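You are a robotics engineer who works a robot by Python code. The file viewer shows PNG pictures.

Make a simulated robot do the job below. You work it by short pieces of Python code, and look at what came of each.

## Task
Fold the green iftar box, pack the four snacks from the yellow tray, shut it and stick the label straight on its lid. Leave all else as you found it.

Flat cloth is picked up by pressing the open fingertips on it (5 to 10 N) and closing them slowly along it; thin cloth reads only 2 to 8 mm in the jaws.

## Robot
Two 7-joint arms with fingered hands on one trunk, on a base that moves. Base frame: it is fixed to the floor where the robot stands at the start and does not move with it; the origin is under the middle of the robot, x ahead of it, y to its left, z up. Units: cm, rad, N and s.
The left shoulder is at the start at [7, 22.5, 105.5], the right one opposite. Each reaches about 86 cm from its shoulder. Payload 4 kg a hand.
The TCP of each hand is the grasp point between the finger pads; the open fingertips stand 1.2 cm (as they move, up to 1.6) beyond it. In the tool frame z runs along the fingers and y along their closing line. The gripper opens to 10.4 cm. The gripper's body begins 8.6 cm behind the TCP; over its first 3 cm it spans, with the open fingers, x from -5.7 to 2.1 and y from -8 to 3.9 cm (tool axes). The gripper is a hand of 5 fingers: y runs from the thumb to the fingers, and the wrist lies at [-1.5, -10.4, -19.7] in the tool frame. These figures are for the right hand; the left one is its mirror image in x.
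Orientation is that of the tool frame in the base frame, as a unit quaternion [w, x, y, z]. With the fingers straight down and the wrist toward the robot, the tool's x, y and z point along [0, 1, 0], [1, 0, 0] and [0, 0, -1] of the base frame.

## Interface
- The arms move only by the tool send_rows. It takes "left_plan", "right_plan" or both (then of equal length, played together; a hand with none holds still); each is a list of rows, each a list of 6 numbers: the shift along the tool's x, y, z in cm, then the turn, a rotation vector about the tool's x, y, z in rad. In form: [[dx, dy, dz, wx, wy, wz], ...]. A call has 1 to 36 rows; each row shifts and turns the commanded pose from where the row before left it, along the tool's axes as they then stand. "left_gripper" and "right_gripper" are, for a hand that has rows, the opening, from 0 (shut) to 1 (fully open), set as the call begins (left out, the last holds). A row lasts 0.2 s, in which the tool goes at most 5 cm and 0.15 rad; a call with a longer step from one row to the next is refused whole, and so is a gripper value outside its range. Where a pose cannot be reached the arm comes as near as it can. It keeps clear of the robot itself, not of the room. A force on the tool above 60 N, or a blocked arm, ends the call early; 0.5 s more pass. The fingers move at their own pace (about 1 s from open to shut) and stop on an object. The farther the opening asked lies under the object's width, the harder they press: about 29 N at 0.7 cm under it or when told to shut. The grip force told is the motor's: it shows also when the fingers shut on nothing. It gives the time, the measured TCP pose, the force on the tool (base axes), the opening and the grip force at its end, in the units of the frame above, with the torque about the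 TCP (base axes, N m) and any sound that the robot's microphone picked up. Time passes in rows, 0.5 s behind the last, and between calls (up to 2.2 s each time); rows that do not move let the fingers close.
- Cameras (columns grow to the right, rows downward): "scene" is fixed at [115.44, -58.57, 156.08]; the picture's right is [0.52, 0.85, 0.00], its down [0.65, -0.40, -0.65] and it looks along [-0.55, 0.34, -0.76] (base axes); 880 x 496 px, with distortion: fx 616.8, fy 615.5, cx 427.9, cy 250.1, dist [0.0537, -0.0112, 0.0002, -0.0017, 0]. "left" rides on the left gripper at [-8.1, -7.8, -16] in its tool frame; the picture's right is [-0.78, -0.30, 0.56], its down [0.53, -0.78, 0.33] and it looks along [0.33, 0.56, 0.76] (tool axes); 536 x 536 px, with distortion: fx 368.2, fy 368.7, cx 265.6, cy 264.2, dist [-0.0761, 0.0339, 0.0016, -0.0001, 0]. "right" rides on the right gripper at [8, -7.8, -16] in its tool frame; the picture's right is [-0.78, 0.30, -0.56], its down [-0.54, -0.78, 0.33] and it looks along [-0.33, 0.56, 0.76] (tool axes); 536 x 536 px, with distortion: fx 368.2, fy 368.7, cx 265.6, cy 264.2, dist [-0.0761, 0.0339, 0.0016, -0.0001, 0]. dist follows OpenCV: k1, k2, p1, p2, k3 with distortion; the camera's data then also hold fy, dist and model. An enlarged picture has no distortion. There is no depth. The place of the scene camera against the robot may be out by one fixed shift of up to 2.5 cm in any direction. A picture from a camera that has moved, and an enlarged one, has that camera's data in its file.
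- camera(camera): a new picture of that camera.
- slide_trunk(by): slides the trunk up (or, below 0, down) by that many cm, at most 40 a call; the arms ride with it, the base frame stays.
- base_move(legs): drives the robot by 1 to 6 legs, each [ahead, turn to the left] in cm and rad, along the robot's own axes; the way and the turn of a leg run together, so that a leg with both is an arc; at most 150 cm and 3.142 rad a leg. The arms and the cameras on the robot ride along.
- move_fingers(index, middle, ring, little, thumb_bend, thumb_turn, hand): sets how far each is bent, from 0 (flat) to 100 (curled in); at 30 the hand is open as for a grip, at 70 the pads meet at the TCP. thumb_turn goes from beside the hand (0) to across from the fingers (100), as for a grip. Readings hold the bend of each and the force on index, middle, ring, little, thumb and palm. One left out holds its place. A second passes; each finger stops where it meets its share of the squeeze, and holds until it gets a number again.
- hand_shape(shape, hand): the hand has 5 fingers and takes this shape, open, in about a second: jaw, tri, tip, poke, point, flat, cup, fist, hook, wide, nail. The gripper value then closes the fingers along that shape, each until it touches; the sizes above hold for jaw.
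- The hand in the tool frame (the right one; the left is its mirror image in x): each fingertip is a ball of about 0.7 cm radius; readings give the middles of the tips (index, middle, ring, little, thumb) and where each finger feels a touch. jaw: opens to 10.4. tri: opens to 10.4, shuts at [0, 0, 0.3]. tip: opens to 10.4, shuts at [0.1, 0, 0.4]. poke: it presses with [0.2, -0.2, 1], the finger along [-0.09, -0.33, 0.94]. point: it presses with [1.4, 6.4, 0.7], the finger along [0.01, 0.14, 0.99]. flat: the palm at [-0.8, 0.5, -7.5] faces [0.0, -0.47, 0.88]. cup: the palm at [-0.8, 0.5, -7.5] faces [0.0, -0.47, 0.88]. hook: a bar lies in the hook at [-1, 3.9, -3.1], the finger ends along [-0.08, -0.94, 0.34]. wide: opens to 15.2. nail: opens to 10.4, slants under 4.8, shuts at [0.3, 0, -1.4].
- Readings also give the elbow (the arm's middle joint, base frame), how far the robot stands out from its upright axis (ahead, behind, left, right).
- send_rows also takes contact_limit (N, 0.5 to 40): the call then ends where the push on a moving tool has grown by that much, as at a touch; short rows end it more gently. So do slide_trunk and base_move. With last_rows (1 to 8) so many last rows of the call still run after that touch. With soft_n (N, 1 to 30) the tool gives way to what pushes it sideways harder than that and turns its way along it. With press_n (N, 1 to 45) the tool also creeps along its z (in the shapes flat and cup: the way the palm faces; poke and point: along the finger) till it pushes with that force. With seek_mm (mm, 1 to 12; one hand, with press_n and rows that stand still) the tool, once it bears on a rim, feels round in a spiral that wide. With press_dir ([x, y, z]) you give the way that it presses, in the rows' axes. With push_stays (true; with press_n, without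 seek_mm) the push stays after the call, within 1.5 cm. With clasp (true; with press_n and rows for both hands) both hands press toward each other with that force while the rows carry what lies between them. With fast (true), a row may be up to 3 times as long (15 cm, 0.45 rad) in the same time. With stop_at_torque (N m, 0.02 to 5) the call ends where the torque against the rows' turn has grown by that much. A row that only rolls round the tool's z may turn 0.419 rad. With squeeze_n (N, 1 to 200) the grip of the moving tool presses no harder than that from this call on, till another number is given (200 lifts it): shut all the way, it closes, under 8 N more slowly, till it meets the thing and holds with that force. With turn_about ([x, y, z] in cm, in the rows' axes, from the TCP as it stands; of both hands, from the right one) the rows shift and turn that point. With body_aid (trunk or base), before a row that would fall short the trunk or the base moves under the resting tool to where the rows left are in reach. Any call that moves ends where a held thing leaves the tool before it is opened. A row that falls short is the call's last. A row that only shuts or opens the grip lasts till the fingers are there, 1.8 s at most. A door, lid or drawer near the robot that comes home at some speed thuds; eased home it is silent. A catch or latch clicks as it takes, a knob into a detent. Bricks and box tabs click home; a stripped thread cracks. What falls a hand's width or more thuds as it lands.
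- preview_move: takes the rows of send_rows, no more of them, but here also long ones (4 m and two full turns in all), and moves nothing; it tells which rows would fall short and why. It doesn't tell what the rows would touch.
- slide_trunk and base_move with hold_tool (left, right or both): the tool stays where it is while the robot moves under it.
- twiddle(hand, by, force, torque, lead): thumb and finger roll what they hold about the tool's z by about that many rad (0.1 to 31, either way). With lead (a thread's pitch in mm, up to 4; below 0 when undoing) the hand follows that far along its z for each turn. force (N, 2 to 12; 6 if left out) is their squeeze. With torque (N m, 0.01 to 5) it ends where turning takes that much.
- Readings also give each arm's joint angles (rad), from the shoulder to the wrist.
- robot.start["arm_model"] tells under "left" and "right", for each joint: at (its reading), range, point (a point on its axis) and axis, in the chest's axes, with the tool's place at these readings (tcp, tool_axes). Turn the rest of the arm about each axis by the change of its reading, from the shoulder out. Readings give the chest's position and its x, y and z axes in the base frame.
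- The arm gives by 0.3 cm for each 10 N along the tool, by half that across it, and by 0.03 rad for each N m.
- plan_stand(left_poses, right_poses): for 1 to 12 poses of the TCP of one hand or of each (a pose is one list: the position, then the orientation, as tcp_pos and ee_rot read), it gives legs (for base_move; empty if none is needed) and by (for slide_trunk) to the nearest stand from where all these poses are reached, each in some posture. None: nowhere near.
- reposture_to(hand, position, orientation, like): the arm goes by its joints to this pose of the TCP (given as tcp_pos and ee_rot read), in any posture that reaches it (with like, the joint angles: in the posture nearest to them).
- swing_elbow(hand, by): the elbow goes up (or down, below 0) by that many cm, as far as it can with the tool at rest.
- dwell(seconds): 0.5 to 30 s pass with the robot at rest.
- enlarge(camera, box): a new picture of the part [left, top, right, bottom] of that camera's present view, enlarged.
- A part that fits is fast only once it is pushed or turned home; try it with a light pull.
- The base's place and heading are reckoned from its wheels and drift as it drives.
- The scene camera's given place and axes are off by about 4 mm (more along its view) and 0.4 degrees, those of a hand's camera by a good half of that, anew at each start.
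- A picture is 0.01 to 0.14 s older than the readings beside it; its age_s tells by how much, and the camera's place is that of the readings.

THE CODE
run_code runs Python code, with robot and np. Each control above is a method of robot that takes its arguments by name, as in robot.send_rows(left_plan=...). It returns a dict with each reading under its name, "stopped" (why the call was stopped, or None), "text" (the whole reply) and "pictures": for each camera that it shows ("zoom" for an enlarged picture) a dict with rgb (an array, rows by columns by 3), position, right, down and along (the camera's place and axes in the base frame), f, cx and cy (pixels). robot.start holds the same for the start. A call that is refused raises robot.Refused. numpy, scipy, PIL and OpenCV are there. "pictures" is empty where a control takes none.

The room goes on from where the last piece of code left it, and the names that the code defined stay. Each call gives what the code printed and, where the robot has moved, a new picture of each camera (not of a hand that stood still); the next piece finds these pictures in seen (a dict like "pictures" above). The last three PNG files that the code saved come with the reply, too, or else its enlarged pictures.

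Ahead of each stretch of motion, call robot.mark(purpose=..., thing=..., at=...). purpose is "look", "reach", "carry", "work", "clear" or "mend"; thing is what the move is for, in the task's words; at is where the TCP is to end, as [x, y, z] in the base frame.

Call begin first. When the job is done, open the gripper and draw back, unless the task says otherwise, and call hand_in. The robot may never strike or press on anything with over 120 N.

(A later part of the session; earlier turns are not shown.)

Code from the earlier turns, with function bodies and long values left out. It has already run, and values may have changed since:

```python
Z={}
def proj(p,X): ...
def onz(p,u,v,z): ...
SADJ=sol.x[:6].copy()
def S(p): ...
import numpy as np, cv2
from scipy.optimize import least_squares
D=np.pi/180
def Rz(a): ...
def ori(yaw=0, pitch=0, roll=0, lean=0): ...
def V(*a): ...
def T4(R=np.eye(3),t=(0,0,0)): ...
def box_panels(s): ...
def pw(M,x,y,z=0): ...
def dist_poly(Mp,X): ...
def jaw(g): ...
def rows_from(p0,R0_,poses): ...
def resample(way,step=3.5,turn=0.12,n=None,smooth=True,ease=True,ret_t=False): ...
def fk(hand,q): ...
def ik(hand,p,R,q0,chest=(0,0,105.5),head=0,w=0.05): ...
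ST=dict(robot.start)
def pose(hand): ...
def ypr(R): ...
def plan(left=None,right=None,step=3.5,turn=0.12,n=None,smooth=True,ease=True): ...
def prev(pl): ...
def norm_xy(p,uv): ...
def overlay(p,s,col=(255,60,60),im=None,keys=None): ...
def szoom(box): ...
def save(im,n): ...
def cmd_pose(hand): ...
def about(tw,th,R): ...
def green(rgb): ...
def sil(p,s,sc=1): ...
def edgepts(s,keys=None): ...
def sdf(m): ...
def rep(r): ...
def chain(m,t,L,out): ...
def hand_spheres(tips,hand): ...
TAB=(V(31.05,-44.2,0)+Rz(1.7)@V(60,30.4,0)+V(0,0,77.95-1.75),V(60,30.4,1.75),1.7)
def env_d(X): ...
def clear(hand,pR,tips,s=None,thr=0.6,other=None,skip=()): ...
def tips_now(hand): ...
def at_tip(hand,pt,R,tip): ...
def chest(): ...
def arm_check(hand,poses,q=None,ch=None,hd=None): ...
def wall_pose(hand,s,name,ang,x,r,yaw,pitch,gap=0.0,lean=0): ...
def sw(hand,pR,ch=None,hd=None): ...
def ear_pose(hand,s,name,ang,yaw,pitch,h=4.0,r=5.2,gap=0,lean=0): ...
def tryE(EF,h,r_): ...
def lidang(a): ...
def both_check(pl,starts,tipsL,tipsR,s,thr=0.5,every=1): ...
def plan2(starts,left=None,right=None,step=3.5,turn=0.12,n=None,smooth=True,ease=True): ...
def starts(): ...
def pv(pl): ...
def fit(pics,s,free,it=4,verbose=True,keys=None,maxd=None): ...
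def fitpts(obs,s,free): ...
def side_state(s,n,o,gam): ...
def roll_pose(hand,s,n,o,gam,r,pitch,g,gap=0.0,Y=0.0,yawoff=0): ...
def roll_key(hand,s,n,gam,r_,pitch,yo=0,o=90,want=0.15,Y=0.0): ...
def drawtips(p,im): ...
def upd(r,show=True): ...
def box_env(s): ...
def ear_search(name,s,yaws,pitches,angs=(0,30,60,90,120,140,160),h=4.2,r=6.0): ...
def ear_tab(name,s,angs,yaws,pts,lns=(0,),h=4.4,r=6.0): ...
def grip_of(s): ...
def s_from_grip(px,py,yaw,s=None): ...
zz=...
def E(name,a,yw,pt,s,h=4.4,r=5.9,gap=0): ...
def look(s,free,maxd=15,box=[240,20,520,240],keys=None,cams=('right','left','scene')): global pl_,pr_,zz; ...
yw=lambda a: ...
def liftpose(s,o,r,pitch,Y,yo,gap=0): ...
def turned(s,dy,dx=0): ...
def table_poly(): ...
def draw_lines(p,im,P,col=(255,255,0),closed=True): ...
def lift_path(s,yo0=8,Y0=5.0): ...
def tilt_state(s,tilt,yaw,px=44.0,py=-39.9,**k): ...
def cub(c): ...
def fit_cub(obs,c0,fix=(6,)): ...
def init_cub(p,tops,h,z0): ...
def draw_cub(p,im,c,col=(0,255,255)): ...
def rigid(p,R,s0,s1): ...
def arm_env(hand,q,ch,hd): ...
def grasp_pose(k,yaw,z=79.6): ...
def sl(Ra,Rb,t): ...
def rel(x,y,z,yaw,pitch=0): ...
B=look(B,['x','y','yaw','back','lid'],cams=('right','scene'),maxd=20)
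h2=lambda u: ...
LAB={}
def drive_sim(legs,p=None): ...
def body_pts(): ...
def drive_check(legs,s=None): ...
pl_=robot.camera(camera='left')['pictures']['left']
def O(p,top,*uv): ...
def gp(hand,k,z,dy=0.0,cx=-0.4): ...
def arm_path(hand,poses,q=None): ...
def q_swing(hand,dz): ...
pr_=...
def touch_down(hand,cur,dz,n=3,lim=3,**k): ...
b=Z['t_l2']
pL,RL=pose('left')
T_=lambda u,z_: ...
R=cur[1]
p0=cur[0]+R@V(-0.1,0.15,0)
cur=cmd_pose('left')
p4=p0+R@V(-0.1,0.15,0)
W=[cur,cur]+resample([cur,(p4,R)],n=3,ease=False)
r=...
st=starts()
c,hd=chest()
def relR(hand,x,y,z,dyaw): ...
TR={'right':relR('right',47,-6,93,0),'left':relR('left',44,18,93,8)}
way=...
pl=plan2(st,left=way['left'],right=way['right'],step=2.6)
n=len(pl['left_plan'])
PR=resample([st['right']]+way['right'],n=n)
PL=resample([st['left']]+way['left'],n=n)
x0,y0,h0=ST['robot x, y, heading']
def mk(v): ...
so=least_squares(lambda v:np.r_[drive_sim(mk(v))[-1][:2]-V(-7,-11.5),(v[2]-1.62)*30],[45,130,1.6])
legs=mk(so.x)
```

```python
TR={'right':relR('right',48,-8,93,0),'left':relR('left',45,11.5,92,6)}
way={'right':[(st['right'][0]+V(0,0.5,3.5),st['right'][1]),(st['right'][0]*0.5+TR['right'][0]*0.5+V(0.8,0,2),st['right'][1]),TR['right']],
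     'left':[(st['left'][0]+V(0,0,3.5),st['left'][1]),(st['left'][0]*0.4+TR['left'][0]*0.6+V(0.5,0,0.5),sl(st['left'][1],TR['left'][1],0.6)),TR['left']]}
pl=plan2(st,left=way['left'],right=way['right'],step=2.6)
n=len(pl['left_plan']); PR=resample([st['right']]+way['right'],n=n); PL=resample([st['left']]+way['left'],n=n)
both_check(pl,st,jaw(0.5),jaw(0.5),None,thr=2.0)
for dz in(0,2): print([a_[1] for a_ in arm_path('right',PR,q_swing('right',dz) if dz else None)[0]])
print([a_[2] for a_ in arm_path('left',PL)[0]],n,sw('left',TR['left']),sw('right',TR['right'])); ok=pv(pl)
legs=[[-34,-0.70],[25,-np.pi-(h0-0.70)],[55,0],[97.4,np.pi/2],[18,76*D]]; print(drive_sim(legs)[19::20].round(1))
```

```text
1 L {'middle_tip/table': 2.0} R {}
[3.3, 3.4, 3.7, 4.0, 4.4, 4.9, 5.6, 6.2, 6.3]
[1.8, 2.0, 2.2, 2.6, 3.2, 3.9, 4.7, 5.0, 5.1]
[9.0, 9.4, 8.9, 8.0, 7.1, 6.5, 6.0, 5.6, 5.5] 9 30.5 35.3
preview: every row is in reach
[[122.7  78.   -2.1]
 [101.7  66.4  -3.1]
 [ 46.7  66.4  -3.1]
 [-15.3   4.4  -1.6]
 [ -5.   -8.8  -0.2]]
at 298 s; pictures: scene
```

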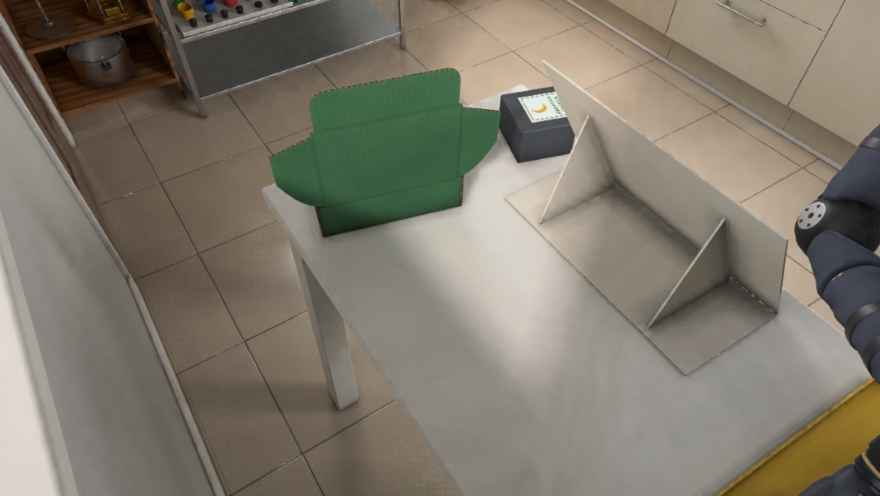

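```python
robot.mark(purpose='carry',thing='four snacks to the iftar box',at=[float(v) for v in TR['right'][0]])
upd(robot.send_rows(**pl)); print(ST['left_force'],ST['left_finger forces'],ST['left_gripper_width'],ST['left_elbow'],ST['right_elbow'],ST['stands out'])
legs=[[-12,0],[-22,-0.70],[25,-np.pi-(h0-0.70)],[54,0],[101,np.pi/2],[18,76*D]]
drive_check(legs,B)
for i in range(1,7): drive_check(legs[:i],B)
```

```text
t 300.7 stopped: None
  right [114.4, -3.09, 92.66] ypl [-78.8  -0.4  -7.5] F [0.0, 0.0, -2.2] w 4.99 ff [4.9, 5.8, 2.1, 0.0, 12.6, 0.0] elb [88.09, 13.88, 95.65] q [0.644, 0.333, -0.829, 2.131, 0.183, -1.93, 0.794]
  >> left_touch: [[-0.59, 2.74, 0.4], [1.11, 2.61, 0.39], [2.67, 2.56, 0.16], -, [0.06, -2.83, 0.27]] | right_touch: [[0.57, 2.75, 0.48], [-1.17, 2.63, 0.44], [-2.69, 2.49, 0.01], -, [0.03, -3.07, 0.29]]
[0.8, 0.1, -1.9] [6.8, 3.6, 1.5, 0.1, 12.0, 0.0] 4.87 [153.07, 30.76, 92.08] [88.09, 13.88, 95.65] [54.5, 27.0, 42.0, 39.2]
end [-10.4 -10.7] -14.0 {'table': 10.1, 'leg': 17.6, 'block': 11.6, 'sign': 4.3, 'wall': 19.3, 'farwall': 4.0, 'cab': 50.5, 'box': 5.4, 'legNL': 20.0, 'legFL': 11.5, 'legNR': 24.9}
end [114.1  57.3] -82.1 {'table': 11.7, 'leg': 66.5, 'block': 30.9, 'sign': 4.3, 'wall': 67.0, 'farwall': 4.0, 'cab': 95.6, 'box': 34.7, 'legNL': 56.2, 'legFL': 11.5, 'legNR': 84.3}
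end [118.6  78.4] -122.2 {'table': 11.7, 'leg': 66.5, 'block': 30.9, 'sign': 4.3, 'wall': 67.0, 'farwall': 4.0, 'cab': 64.7, 'box': 34.7, 'legNL': 56.2, 'legFL': 11.5, 'legNR': 84.3}
end [97.6 66.8] -180.0 {'table': 11.3, 'leg': 66.5, 'block': 27.2, 'sign': 4.3, 'wall': 67.0, 'farwall': 4.0, 'cab': 50.5, 'box': 34.7, 'legNL': 52.5, 'legFL': 11.5, 'legNR': 84.3}
end [43.6 66.8] -180.0 {'table': 11.3, 'leg': 64.0, 'block': 12.6, 'sign': 4.3, 'wall': 67.0, 'farwall': 4.0, 'cab': 50.5, 'box': 34.7, 'legNL': 25.8, 'legFL': 11.5, 'legNR': 75.0}
end [-20.7   2.5] -90.0 {'table': 11.3, 'leg': 26.9, 'block': 12.6, 'sign': 4.3, 'wall': 24.1, 'farwall': 4.0, 'cab': 50.5, 'box': 16.6, 'legNL': 22.3, 'legFL': 11.5, 'legNR': 40.7}
end [-10.4 -10.7] -14.0 {'table': 10.1, 'leg': 17.6, 'block': 11.6, 'sign': 4.3, 'wall': 19.3, 'farwall': 4.0, 'cab': 50.5, 'box': 5.4, 'legNL': 20.0, 'legFL': 11.5, 'legNR': 24.9}
at 301 s; pictures: scene, right, left
```

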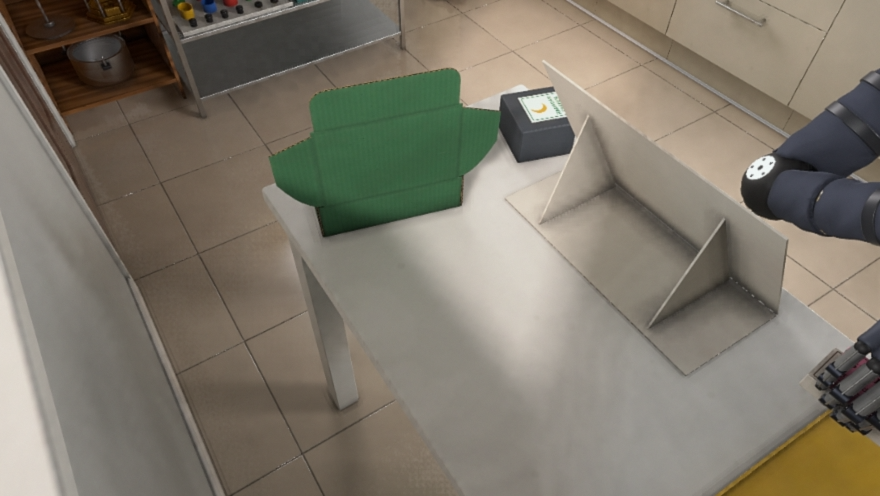

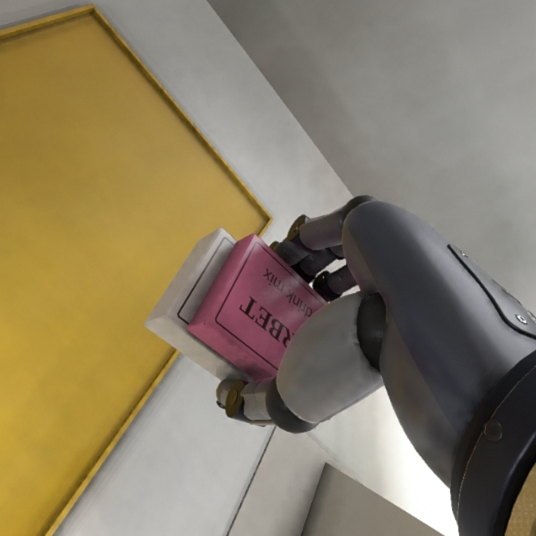

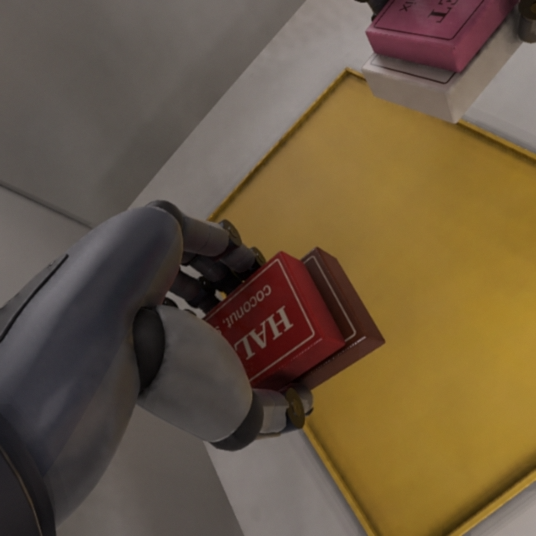

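```python
im0=(robot.camera(camera='left')['pictures']['left']['rgb'],robot.camera(camera='right')['pictures']['right']['rgb'])
r=robot.base_move(legs=legs[:3]); upd(r); print(ST['robot x, y, heading'],ST['left_force'],ST['left_finger forces'])
im1=(robot.camera(camera='left')['pictures']['left']['rgb'],robot.camera(camera='right')['pictures']['right']['rgb'])
save(np.vstack([np.hstack([im0[0][200:460,170:430],im1[0][200:460,170:430]]),np.hstack([im0[1][190:450,110:370],im1[1][190:450,110:370]])]),'a')
```

```text
t 306.9 stopped: None
  right [49.63, 73.93, 92.61] ypl [-175.9   -0.3   -7.4] F [0.2, 0.1, -0.5] w 5.0 ff [4.9, 4.6, 2.4, 0.0, 11.9, 0.0] elb [70.09, 97.8, 95.71] q [0.644, 0.333, -0.827, 2.129, 0.183, -1.93, 0.792]
  >> left_touch: [[-0.6, 2.72, 0.43], [1.0, 2.72, 0.42], [2.7, 2.57, 0.16], -, [0.04, -2.75, 0.24]] | right_touch: [[0.59, 2.81, 0.47], [-1.03, 2.58, 0.38], [-2.66, 2.44, 0.0], -, [-0.04, -3.11, 0.29]]
[97.64, 66.25, -3.119] [-0.7, -0.2, -1.7] [6.4, 3.6, 1.4, 0.0, 11.5, 0.1]
at 307 s; pictures: scene, right, left, a.png
```

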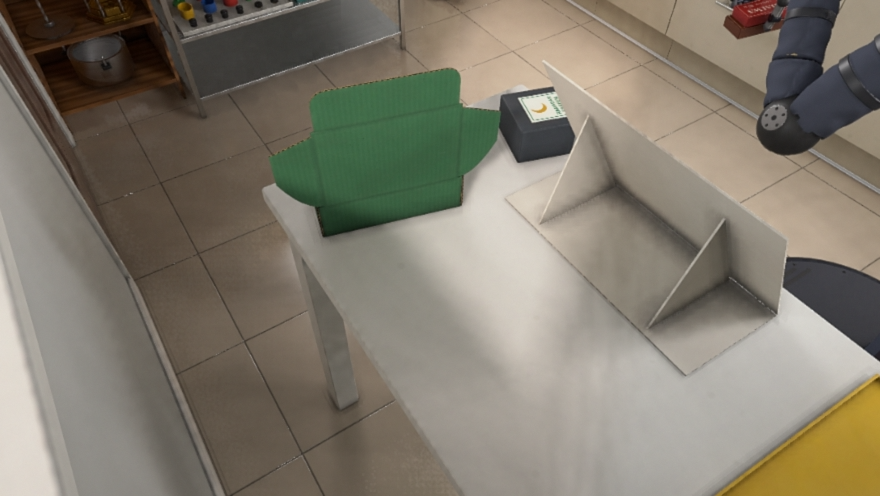

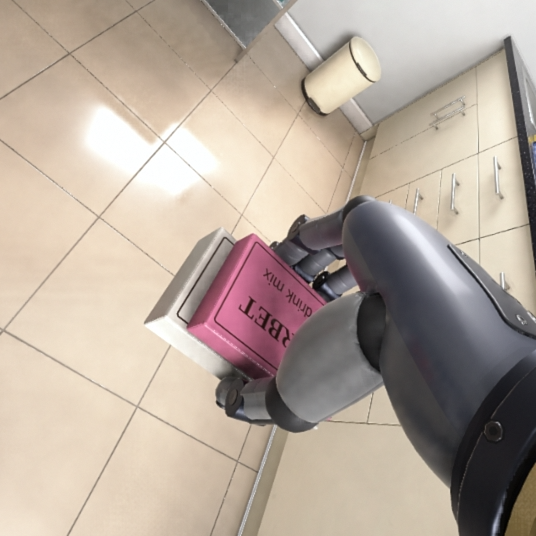

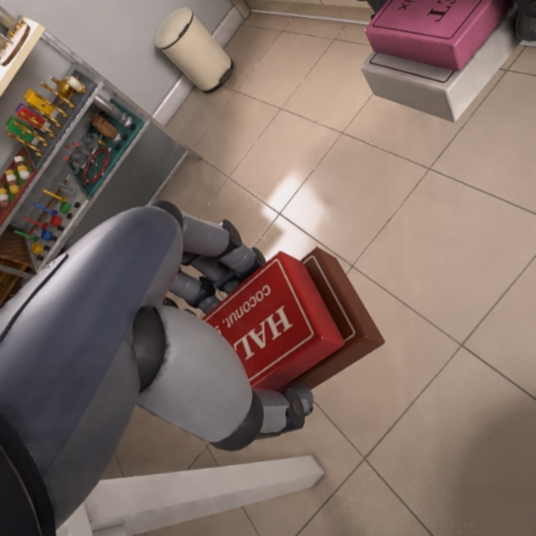

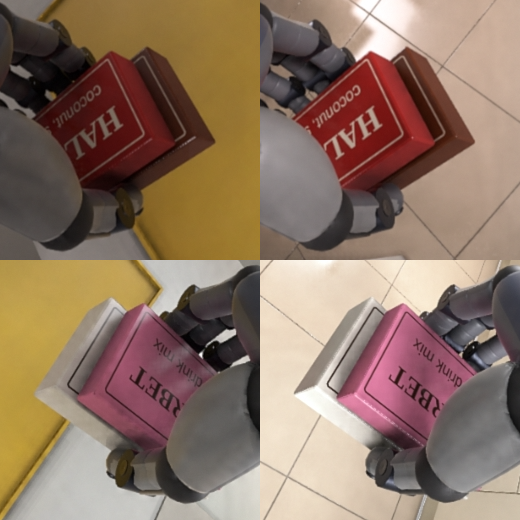

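```python
x0,y0,h0=ST['robot x, y, heading']
def mk(v): return [[v[0],0],[v[1],-np.pi/2-h0],[18,76.5*D]]
so=least_squares(lambda v:drive_sim(mk(v))[-1][:2]-V(-11,-11.5),[54,100]); legs=mk(so.x); print(np.round(legs,2)); drive_check(legs,B)
r=robot.base_move(legs=[[float(a),float(b)] for a,b in legs[:2]]); upd(r,False); print(r['stopped'],ST['robot x, y, heading'],ST['t'])
ps=S(robot.camera(camera='scene')['pictures']['scene']); im=drawtips(ps,ps['rgb'].copy())
for h in('left','right'): cv2.circle(im,tuple(np.int32(proj(ps,np.array(ST[h+'_elbow']))[0])),4,(255,0,0),-1)
c,hd=chest(); draw_lines(ps,im,np.array([[c[0],c[1],30],[c[0],c[1],120]]),closed=False); save(im,'a')
```

```text
[[57.06  0.  ]
 [98.08  1.55]
 [18.    1.34]]
end [-11.  -11.5] -13.5 {'table': 10.5, 'leg': 17.5, 'block': 11.1, 'sign': 16.1, 'wall': 18.2, 'farwall': 68.8, 'cab': 51.3, 'box': 5.4, 'legNL': 20.9, 'legFL': 40.4, 'legNR': 25.0}
None [-22.66, 0.39, -1.583] 315.4
at 315 s; pictures: scene, right, left, a.png
```

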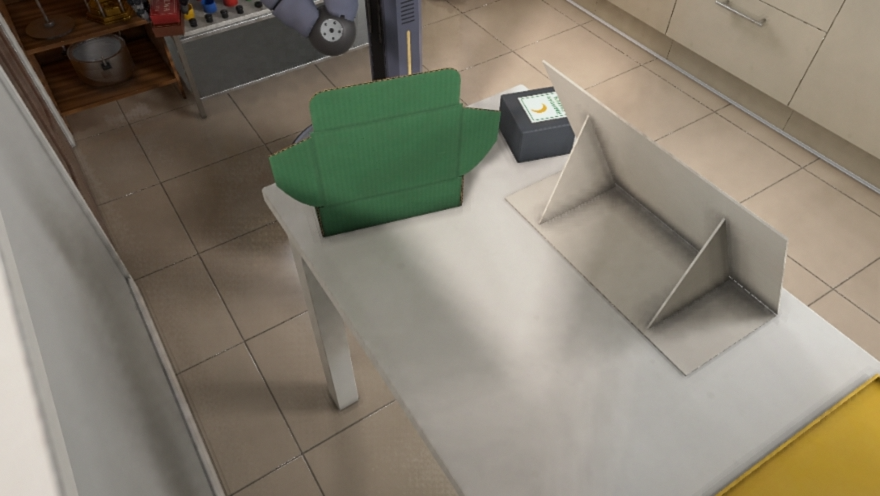

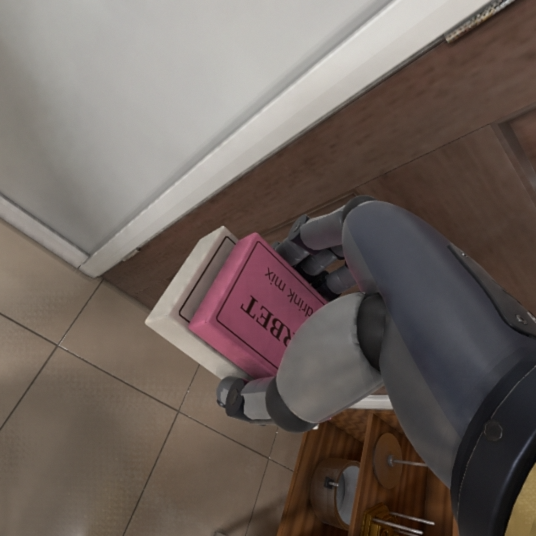

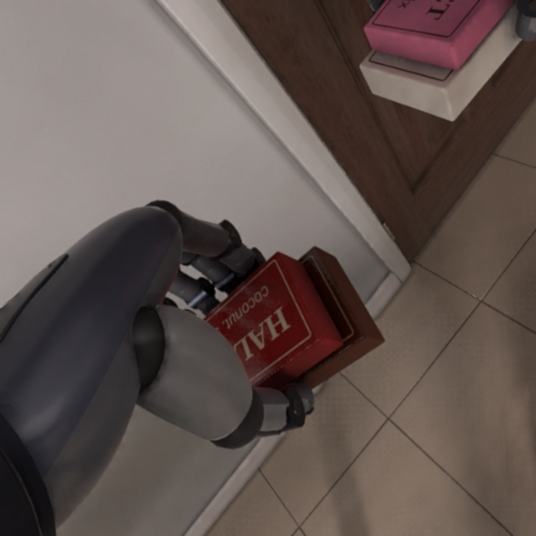

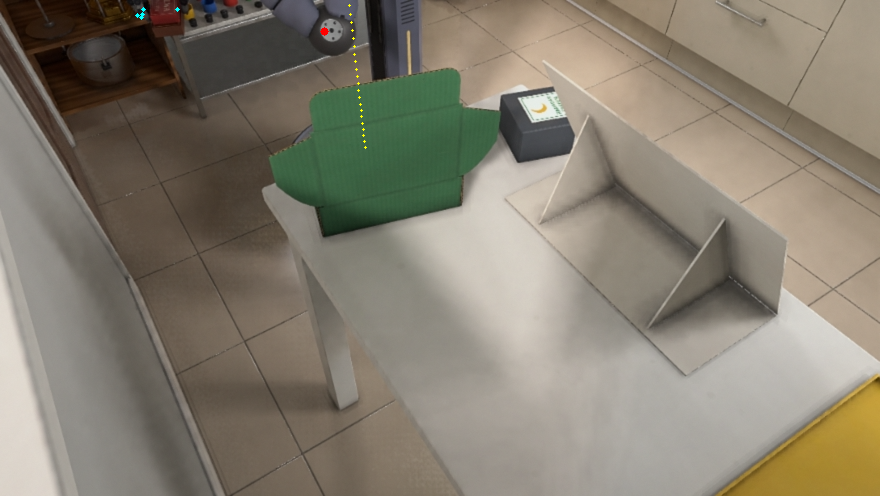

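```python
legs=[[19.0,-13.5*D-ST['robot x, y, heading'][2]]]; drive_check(legs,B)
r=robot.base_move(legs=legs); upd(r); print(ST['robot x, y, heading'],ST['left_tcp_pos'],ST['left_elbow'])
Bt=dict(B)
B=look(B,[])
```

```text
end [-11.8 -13.5] -13.5 {'table': 11.0, 'leg': 17.5, 'block': 13.2, 'sign': 17.5, 'wall': 16.6, 'farwall': 99, 'cab': 99, 'box': 5.7, 'legNL': 22.5, 'legFL': 99, 'legNR': 24.8}
t 319.7 stopped: None
  right [32.86, -33.32, 92.69] ypl [-10.6  -0.3  -7.5] F [1.0, 0.8, -2.4] w 5.0 ff [4.6, 4.5, 2.7, 0.1, 11.9, 0.0] elb [7.38, -51.05, 95.4] q [0.644, 0.333, -0.827, 2.129, 0.183, -1.93, 0.791]
  >> left_touch: [[-0.61, 2.82, 0.39], [0.98, 2.68, 0.32], [2.75, 2.57, 0.43], -, [0.04, -2.82, 0.28]] | right_touch: [[0.61, 2.81, 0.39], [-0.96, 2.69, 0.43], [-2.71, 2.63, 0.07], -, [-0.08, -3.0, 0.28]]
[-11.51, -13.76, -0.236] [34.75, -13.6, 92.17] [15.68, 15.29, 92.02]
at 320 s; pictures: scene, right, left, a.png, b.png
```

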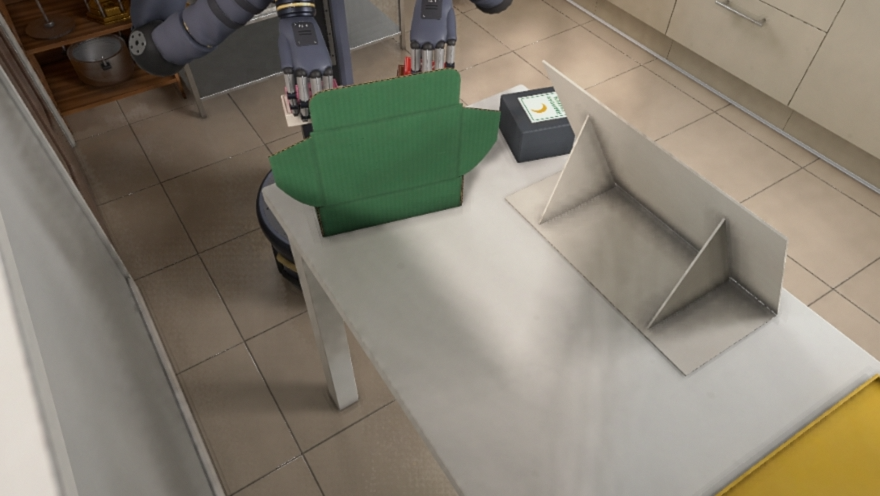

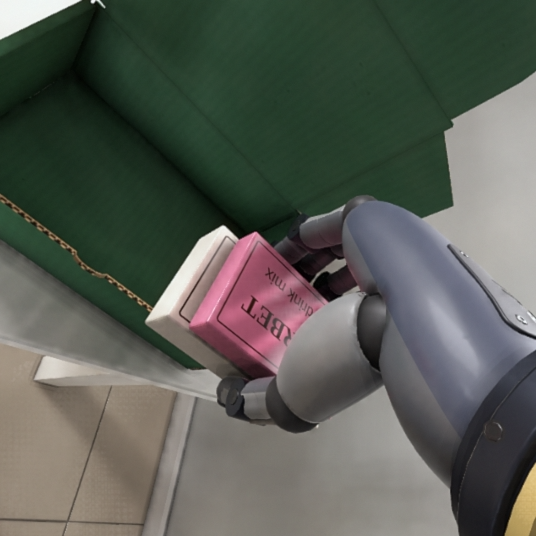

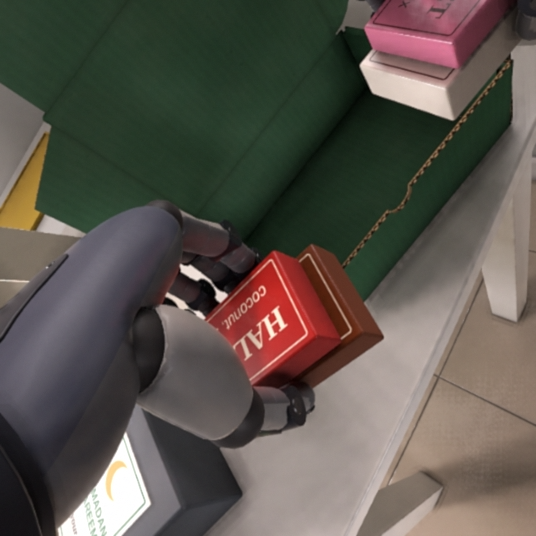

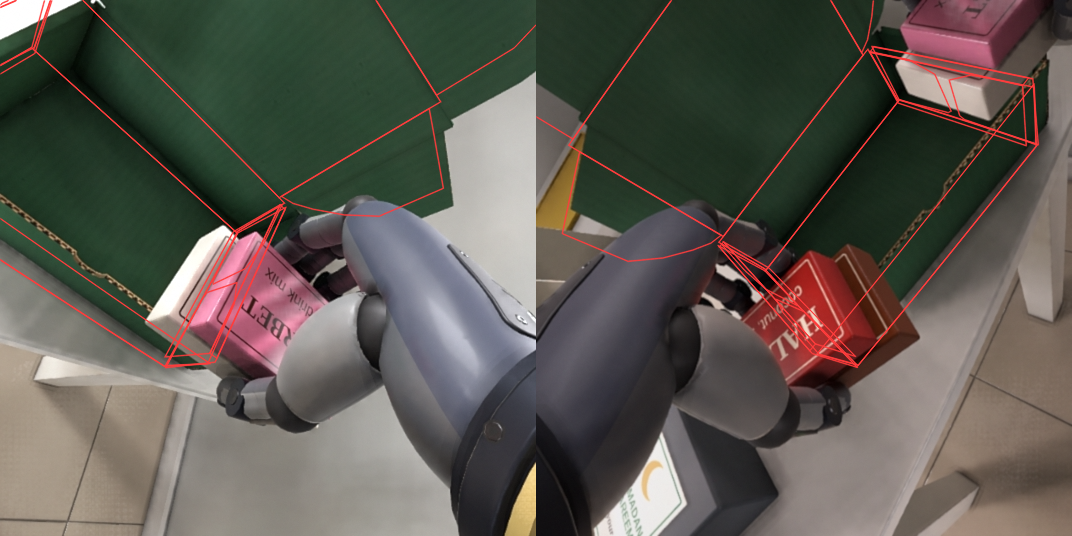

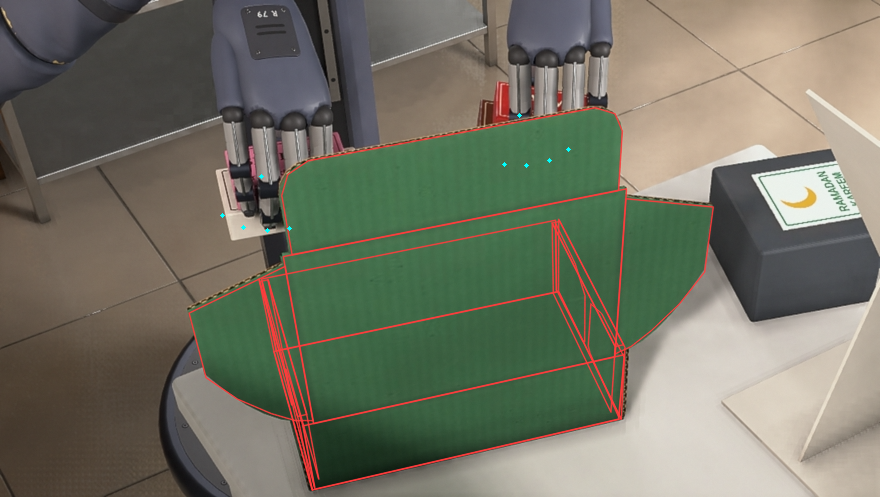

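```python
Bt=fit([zz],Bt,['x','y','yaw','lid'],maxd=8)
s=fit([pr_,pl_],dict(Bt,x=Bt['x']+0.6,y=Bt['y']-2.2),['x','y','yaw'],maxd=30)
s=fit([pr_,pl_],s,['x','y','yaw','z'],maxd=8)
for p in(pr_,pl_): fit([p],dict(s,z=78.15),['x','y','yaw'],maxd=8)
save(np.hstack([overlay(pr_,s),overlay(pl_,s)]),'a')
print(SADJ, TAB, LAB)
```

```text
{'x': 42.95, 'y': -25.39, 'yaw': 76.37, 'lid': 1.68} median err px 0.46 n 254
{'x': 43.12, 'y': -27.63, 'yaw': 75.8} median err px 4.03 n 372
{'x': 43.25, 'y': -27.57, 'yaw': 75.71, 'z': 77.92} median err px 2.18 n 274
{'x': 43.48, 'y': -27.71, 'yaw': 75.29} median err px 0.39 n 135
{'x': 43.17, 'y': -27.3, 'yaw': 75.81} median err px 0.47 n 139
[ 0.79 -0.93 -0.16 -0.    0.    0.  ] (array([ 90.12, -12.03,  76.2 ]), array([60.  , 30.4 ,  1.75]), 1.7) {'BL': array([52.03, 14.1 , 84.94]), 'BR': array([44.7 , 16.37, 84.75]), 'TL': array([48.2 ,  2.99, 85.58]), 'TR': array([41.  ,  5.15, 85.44]), 'barL_out': array([52.28, 11.33, 85.12]), 'barR_out': array([42.78, 14.28, 84.82]), 'barR_in': array([42.51, 13.53, 84.81]), 'blk_nearL': array([41.55, 13.45, 84.92])}
at 320 s; pictures: a.png
```

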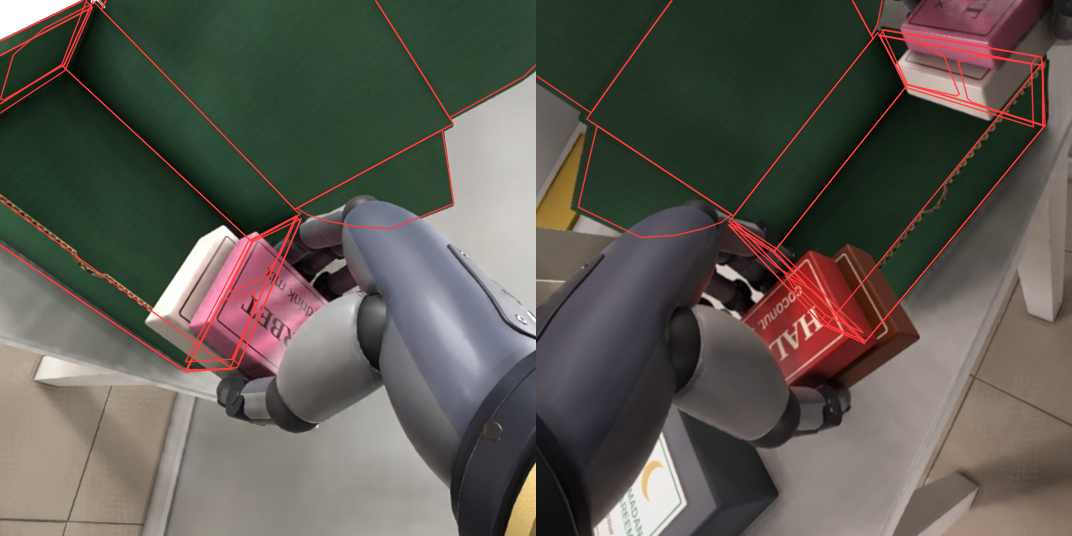

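```python
B=dict(Bt,x=43.3,y=-27.5,yaw=75.6,z=78.15)
def set_frame(Bt,Bo):
    global TO
    R=Rz(Bo['yaw']-Bt['yaw']); TO=T4(R,V(Bo['x'],Bo['y'],0)-R@V(Bt['x'],Bt['y'],0))
set_frame(Bt,B)
if '_S0' not in globals(): _S0=S; _env0=env_d
def S(p):
    q=_S0(p); q['position']=TO[:3,:3]@q['position']+TO[:3,3]
    for k in('right','down','along'): q[k]=TO[:3,:3]@q[k]
    return q
def env_d(X): return _env0((X-TO[:3,3])@TO[:3,:3])
OFF=V(0,0,0)
Mb=box_panels(B)['base'][0]; st=starts()
def yaw_to(R,y): return Rz(y-ypr(R)[0])@R
RRp=yaw_to(st['right'][1],B['yaw']+3.8); RLp=yaw_to(st['left'][1],B['yaw']-180-3.8)
pRp=pw(Mb,-4.3,0.5,0); pRp[2]=79.96; pLp=pw(Mb,4.3,0.4,0); pLp[2]=79.75
for g in(0.5,0.68): print(g,clear('right',(pRp,RRp),jaw(g),B,2.0,skip=('table','base')),clear('left',(pLp,RLp),jaw(g),B,2.0,skip=('table','base')))
def stack_clear(w,s,hand):
    p,R=w; Rl=Rz(ypr(R)[0]+(-3.8 if hand=='right' else 3.8)); X=np.array([p+Rl@V(a*2.9,b*5.6,c_) for a in(-1,0,1) for b in(-1,-0.5,0,0.5,1) for c_ in(-1.75,2.3)])
    return min((round(float(dist_poly(Mp,X).min()),1),k) for k,Mp in box_panels(s).items() if k!='base')
wr=[(pw(Mb,-5,5.5,0)+V(0,0,13.2),sl(st['right'][1],RRp,0.5)),(pRp+V(-0.6,0,9.2),sl(st['right'][1],RRp,0.97)),(pRp+V(0,0,5),RRp),(pRp+V(0,0,0.7),RRp)]
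Lw=(pw(Mb,14,3,0)+V(0,0,13),sl(st['left'][1],RLp,0.85))
pl=plan2(st,right=wr,left=[Lw],step=3.0,turn=0.12); n=len(pl['left_plan'])
both_check(pl,st,jaw(0.5),jaw(0.5),B,thr=1.5)
print([stack_clear(w,B,'right') for w in resample([st['right']]+wr,n=n)]); print([stack_clear(w,B,'left')[0] for w in resample([st['left'],Lw],n=n)])
print(n,[a_[4] for a_ in arm_path('right',resample([st['right']]+wr,n=6))[0]]); pv(pl)
```

```text
0.5 {'thumb/iN': 1.4, 'thumb/tN': 1.5, 'thumb/eFN': 1.9} {'thumb/iP': 1.4, 'thumb/tP': 1.5, 'thumb/eFP': 1.9}
0.68 {'thumb/iN': 1.1, 'thumb/tN': 1.2, 'thumb/eFN': 1.6, 'thumb/oN': 1.8} {'thumb/iP': 1.1, 'thumb/tP': 1.2, 'thumb/eFP': 1.6, 'thumb/oP': 1.7, 'thumb/eBP': 2.0}
17 L {} R {'index_tip/base': 1.2, 'middle_tip/base': 1.4, 'thumb/tN': 1.4, 'thumb/iN': 1.4}
[(5.3, 'iN'), (5.1, 'iN'), (4.9, 'iN'), (4.7, 'iN'), (4.5, 'iN'), (4.3, 'iN'), (4.1, 'iN'), (3.9, 'iN'), (3.7, 'front'), (3.4, 'front'), (3.1, 'front'), (2.7, 'front'), (2.5, 'front'), (2.2, 'front'), (2.0, 'front'), (1.9, 'front'), (1.8, 'front')]
[4.8, 4.7, 4.6, 4.6, 4.5, 4.4, 4.3, 4.3, 4.2, 4.1, 4.1, 4.0, 4.0, 3.9, 3.8, 3.8, 3.7]
17 [array([  7., -52.,  96.]), array([  7., -54.,  97.]), array([  7., -55.,  98.]), array([  9., -55.,  99.]), array([ 10., -53.,  99.]), array([ 10., -52.,  98.])]
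preview: every row is in reach
at 320 s; pictures: scene
```

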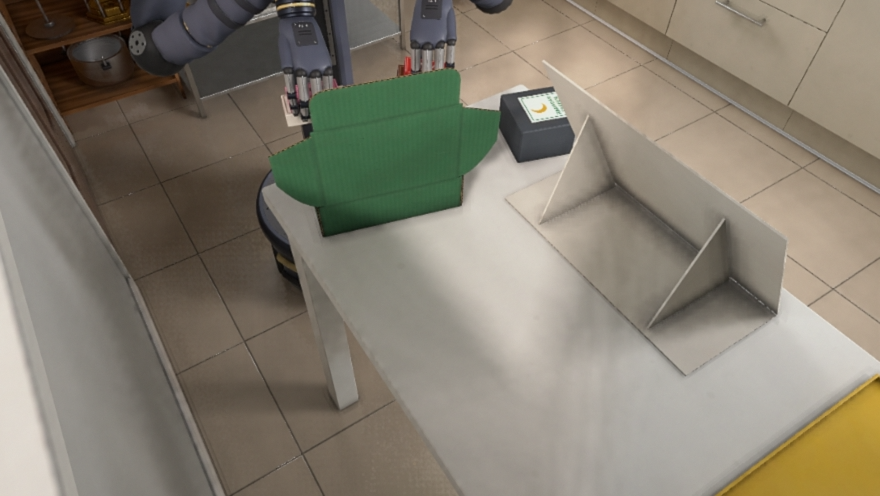

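```python
pRp=pw(Mb,-4.3,0.15,0); pRp[2]=79.96; pLp=pw(Mb,4.3,0.1,0); pLp[2]=79.75
wr=[(pw(Mb,-5,5.3,0)+V(0,0,13.2),sl(st['right'][1],RRp,0.5)),(pRp+V(-0.6,0,9.2),sl(st['right'][1],RRp,0.97)),(pRp+V(0,0,5),RRp),(pRp+V(0,0,0.7),RRp)]
pl=plan2(st,right=wr,left=[Lw],step=3.0,turn=0.12)
robot.mark(purpose='carry',thing='cutlets and sherbet snacks into the iftar box',at=[float(v) for v in pRp])
upd(robot.send_rows(**pl)); print(ST['left_tcp_pos'],ST['left_elbow'])
if not ST['stopped']: r=touch_down('right',wr[-1],1.0,lim=3)
B2=look(B,['x','y','yaw'],cams=('left',))
```

```text
t 323.6 stopped: None
  right [42.27, -31.36, 80.62] ypl [79.5 -0.3 -8.4] F [0.3, 0.2, -1.2] w 4.94 ff [4.8, 4.4, 2.8, 0.1, 12.1, 0.0] elb [10.25, -52.54, 98.82] q [0.787, 0.36, -0.866, 1.325, 1.253, -1.21, -1.084]
  >> left_touch: [[-0.66, 2.84, 0.43], [0.99, 2.65, 0.39], [2.58, 2.56, 0.42], -, [-0.02, -2.88, 0.35]] | right_touch: [[0.62, 2.78, 0.44], [-1.12, 2.63, 0.37], [-2.78, 2.61, 0.06], -, [-0.14, -3.02, 0.31]]
[43.98, -13.15, 91.07] [24.23, 15.37, 98.89]
right touch: None [42.25, -31.47, 79.77] [0.2, -0.4, -0.1] [4.8, 4.2, 2.6, 0.1, 12.0, 0.0]
{'x': 43.31, 'y': -27.91, 'yaw': 75.85} median err px 0.38 n 211
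at 325 s; pictures: scene, right, left, a.png, b.png
```

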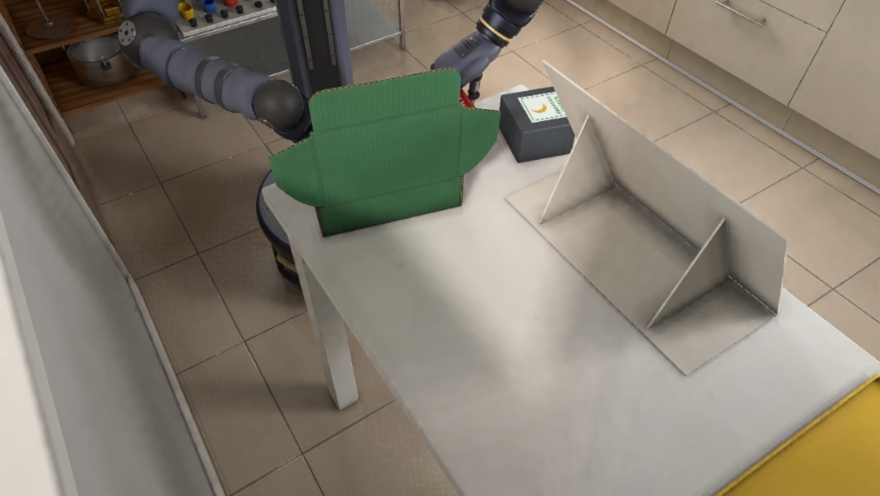

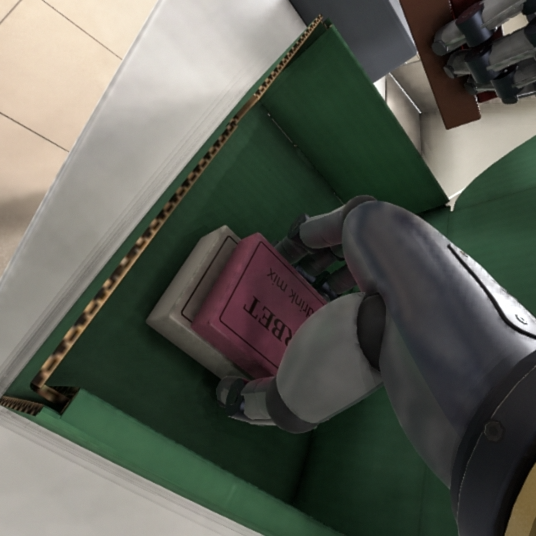

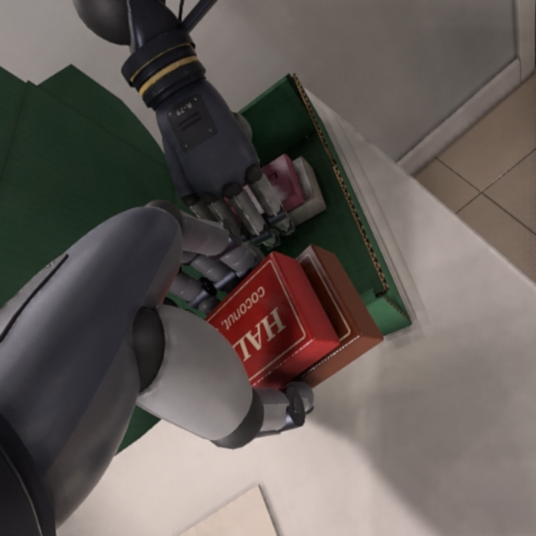

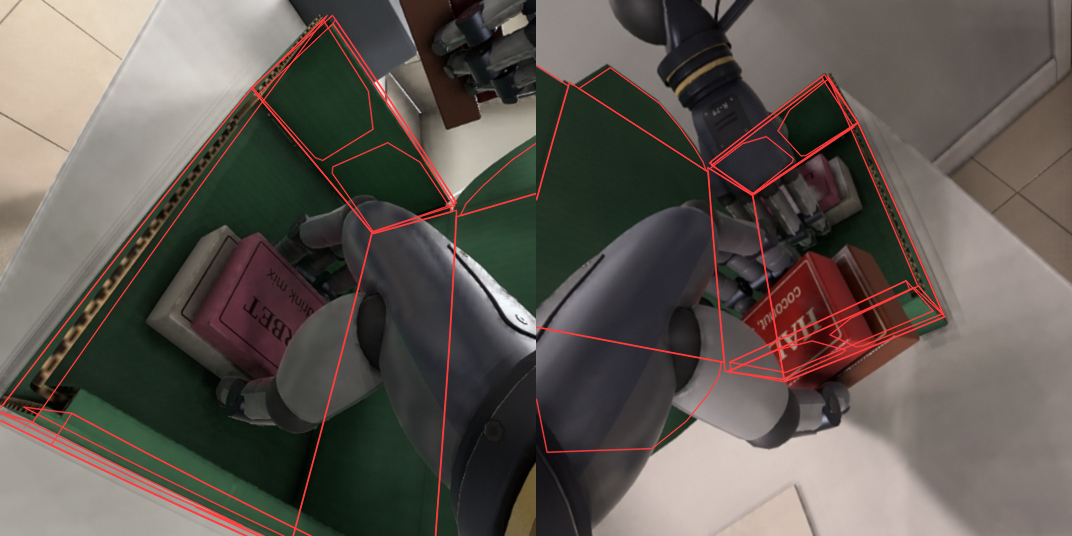

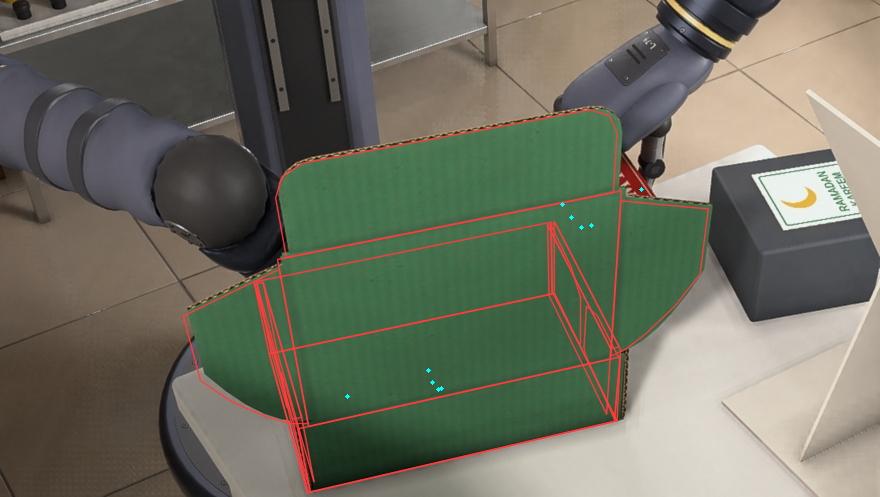

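```python
st=starts()
def tuck_pose(hand,s,X,r,pitch=0,yo=0):
    M=box_panels(s)['tuck'][0]; return pw(M,-X,r,0),ori(s['yaw']-90+(3.8 if hand=='right' else -3.8)+yo,pitch)
tp=tuck_pose('right',B,-0.5,2.0); print(tp[0])
p,R=st['right']
wr=[(p+V(0,0,0.2),R),(p+V(0,0,6.5),R),(p+V(-0.5,-2.5,14),sl(R,tp[1],0.2)),(tp[0]+V(-7,-2,4.5),sl(R,tp[1],0.75)),(tp[0]+V(-1.5,0,8.0),tp[1]),(tp[0]+V(0,0,5),tp[1]),tp]
PR=[st['right']]+resample([st['right']]+wr,step=3.8,turn=0.14); n=len(PR)
pLp=pw(Mb,4.45,0.1,0); pLp[2]=79.75
wl=[(pLp+V(0,2.5,9.8),RLp),(pLp+V(0,0.2,6.5),RLp),(pLp+V(0,0,0.7),RLp)]
PL=[st['left']]*(n-11)+resample([st['left']]+wl,n=11)
pl={'right_plan':rows_from(*st['right'],PR),'left_plan':rows_from(*st['left'],PL)}
both_check(pl,st,jaw(0.5),jaw(0.66),B,thr=1.5); print(n,[stack_clear(w,B,'left')[0] for w in PL[-11:]]); print(sw('right',wr[4])); pv(pl)
```

```text
[ 52.17 -30.29 102.81]
1 L {} R {'index_tip/base': 0.3, 'middle_tip/base': 0.5, 'thumb_tip/base': 0.5, 'index_tip/table': 0.6}
2 L {} R {'thumb/tN': 1.3, 'thumb/iN': 1.3}
9 L {} R {'little/tuck': 1.3}
10 L {} R {'little/tuck': 0.8, 'ring/tuck': 1.0, 'little_tip/tuck': 1.1}
11 L {} R {'ring/tuck': 0.4, 'little_tip/tuck': 0.7, 'little/tuck': 0.8, 'middle/tuck': 1.2}
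12 L {} R {'ring/tuck': 0.3, 'middle/tuck': 0.6, 'ring_tip/tuck': 0.8, 'little_tip/tuck': 1.1}
13 L {} R {'middle_tip/tuck': 0.5, 'ring_tip/tuck': 0.6, 'middle/tuck': 0.8, 'index_tip/tuck': 1.0}
17 L {'thumb/tP': 1.3, 'thumb/iP': 1.3} R {}
18 L {'index_tip/base': 1.1, 'middle_tip/base': 1.1, 'thumb_tip/base': 1.2, 'thumb/tP': 1.2} R {}
18 [3.6, 3.4, 3.1, 2.7, 2.8, 2.4, 2.4, 2.3, 2.3, 2.2, 2.2]
51.8
preview: every row is in reach
at 325 s; pictures: scene
```

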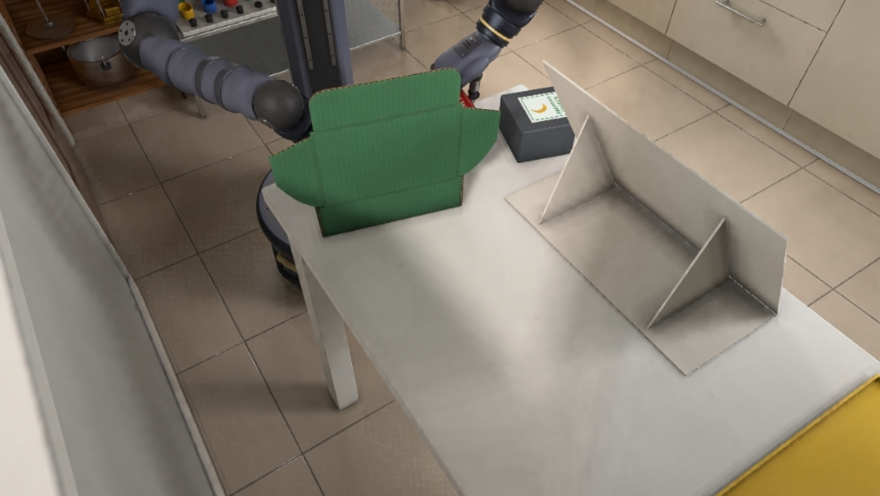

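```python
wr=[(p+V(0,0,0.2),R),(p+V(0,0,6.5),R),(p+V(-1.5,-2.0,15),sl(R,tp[1],0.2)),(tp[0]+V(-10,-1,6.0),sl(R,tp[1],0.75)),(tp[0]+V(-2.0,0,8.6),tp[1]),(tp[0]+V(0,0,4.5),tp[1]),tp]
PR=[st['right']]+resample([st['right']]+wr,step=3.8,turn=0.14); n=len(PR)
PL=[st['left']]*(n-12)+resample([st['left']]+wl,n=11); PL.append(PL[-1])
pl={'right_plan':rows_from(*st['right'],PR),'left_plan':rows_from(*st['left'],PL)}
both_check(pl,st,jaw(0.5),jaw(0.66),B,thr=1.3); print(n)
mn=min(min([v for k,v in clear('right',w,jaw(0.66),B,3).items() if 'tuck' in k or 'lid' in k or 'dN' in k]+[3]) for w in PR); print(mn)
if mn>1.2 and pv(pl):
    robot.mark(purpose='carry',thing='dates and halwa snacks into the iftar box',at=[float(v) for v in pLp])
    upd(robot.send_rows(**pl,right_gripper=0.66)); print(ST['left_tcp_pos'],ST['left_force'])
    if not ST['stopped']: r=touch_down('left',wl[-1],1.0,lim=3)
    B2=look(B,[])
```

```text
1 L {} R {'index_tip/base': 0.3, 'middle_tip/base': 0.5, 'thumb_tip/base': 0.5, 'index_tip/table': 0.6}
16 L {'thumb/tP': 1.3, 'thumb/iP': 1.3} R {}
17 L {'index_tip/base': 1.1, 'middle_tip/base': 1.1, 'thumb_tip/base': 1.2, 'thumb/tP': 1.2} R {}
18 L {'index_tip/base': 1.1, 'middle_tip/base': 1.1, 'thumb_tip/base': 1.2, 'thumb/tP': 1.2} R {}
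18
2.3
preview: every row is in reach
t 329.6 stopped: None
  right [52.57, -30.24, 102.45] ypl [-10.   -0.6   0.2] F [0.1, 0.1, -0.1] w 6.85 ff [0.0, 0.0, 0.0, 0.0, 0.0, 0.0] elb [19.84, -49.0, 112.02] q [1.288, 0.185, -1.049, 1.335, 0.668, -1.531, 0.857]
  >> left_touch: [[-0.63, 2.78, 0.4], [1.0, 2.58, 0.44], [2.72, 2.65, 0.08], -, [0.05, -2.76, 0.32]]
[44.27, -23.3, 80.48] [-0.9, 1.0, 0.4]
!! stopped in row 3 (left hand): the force on the tool changed by as much as was asked; the commanded pose now lies on the row's line, as far along as the tool got []
left touch: stopped in row 3 (left hand): the force on the tool changed by as much as was asked; the commanded pose now lies on the row's line, as far along as the tool got [44.22, -23.33, 80.46] [0.3, -1.1, -0.4] [6.4, 3.7, 2.3, 0.0, 12.5, 0.1]
at 331 s; pictures: scene, right, left, a.png, b.png
```

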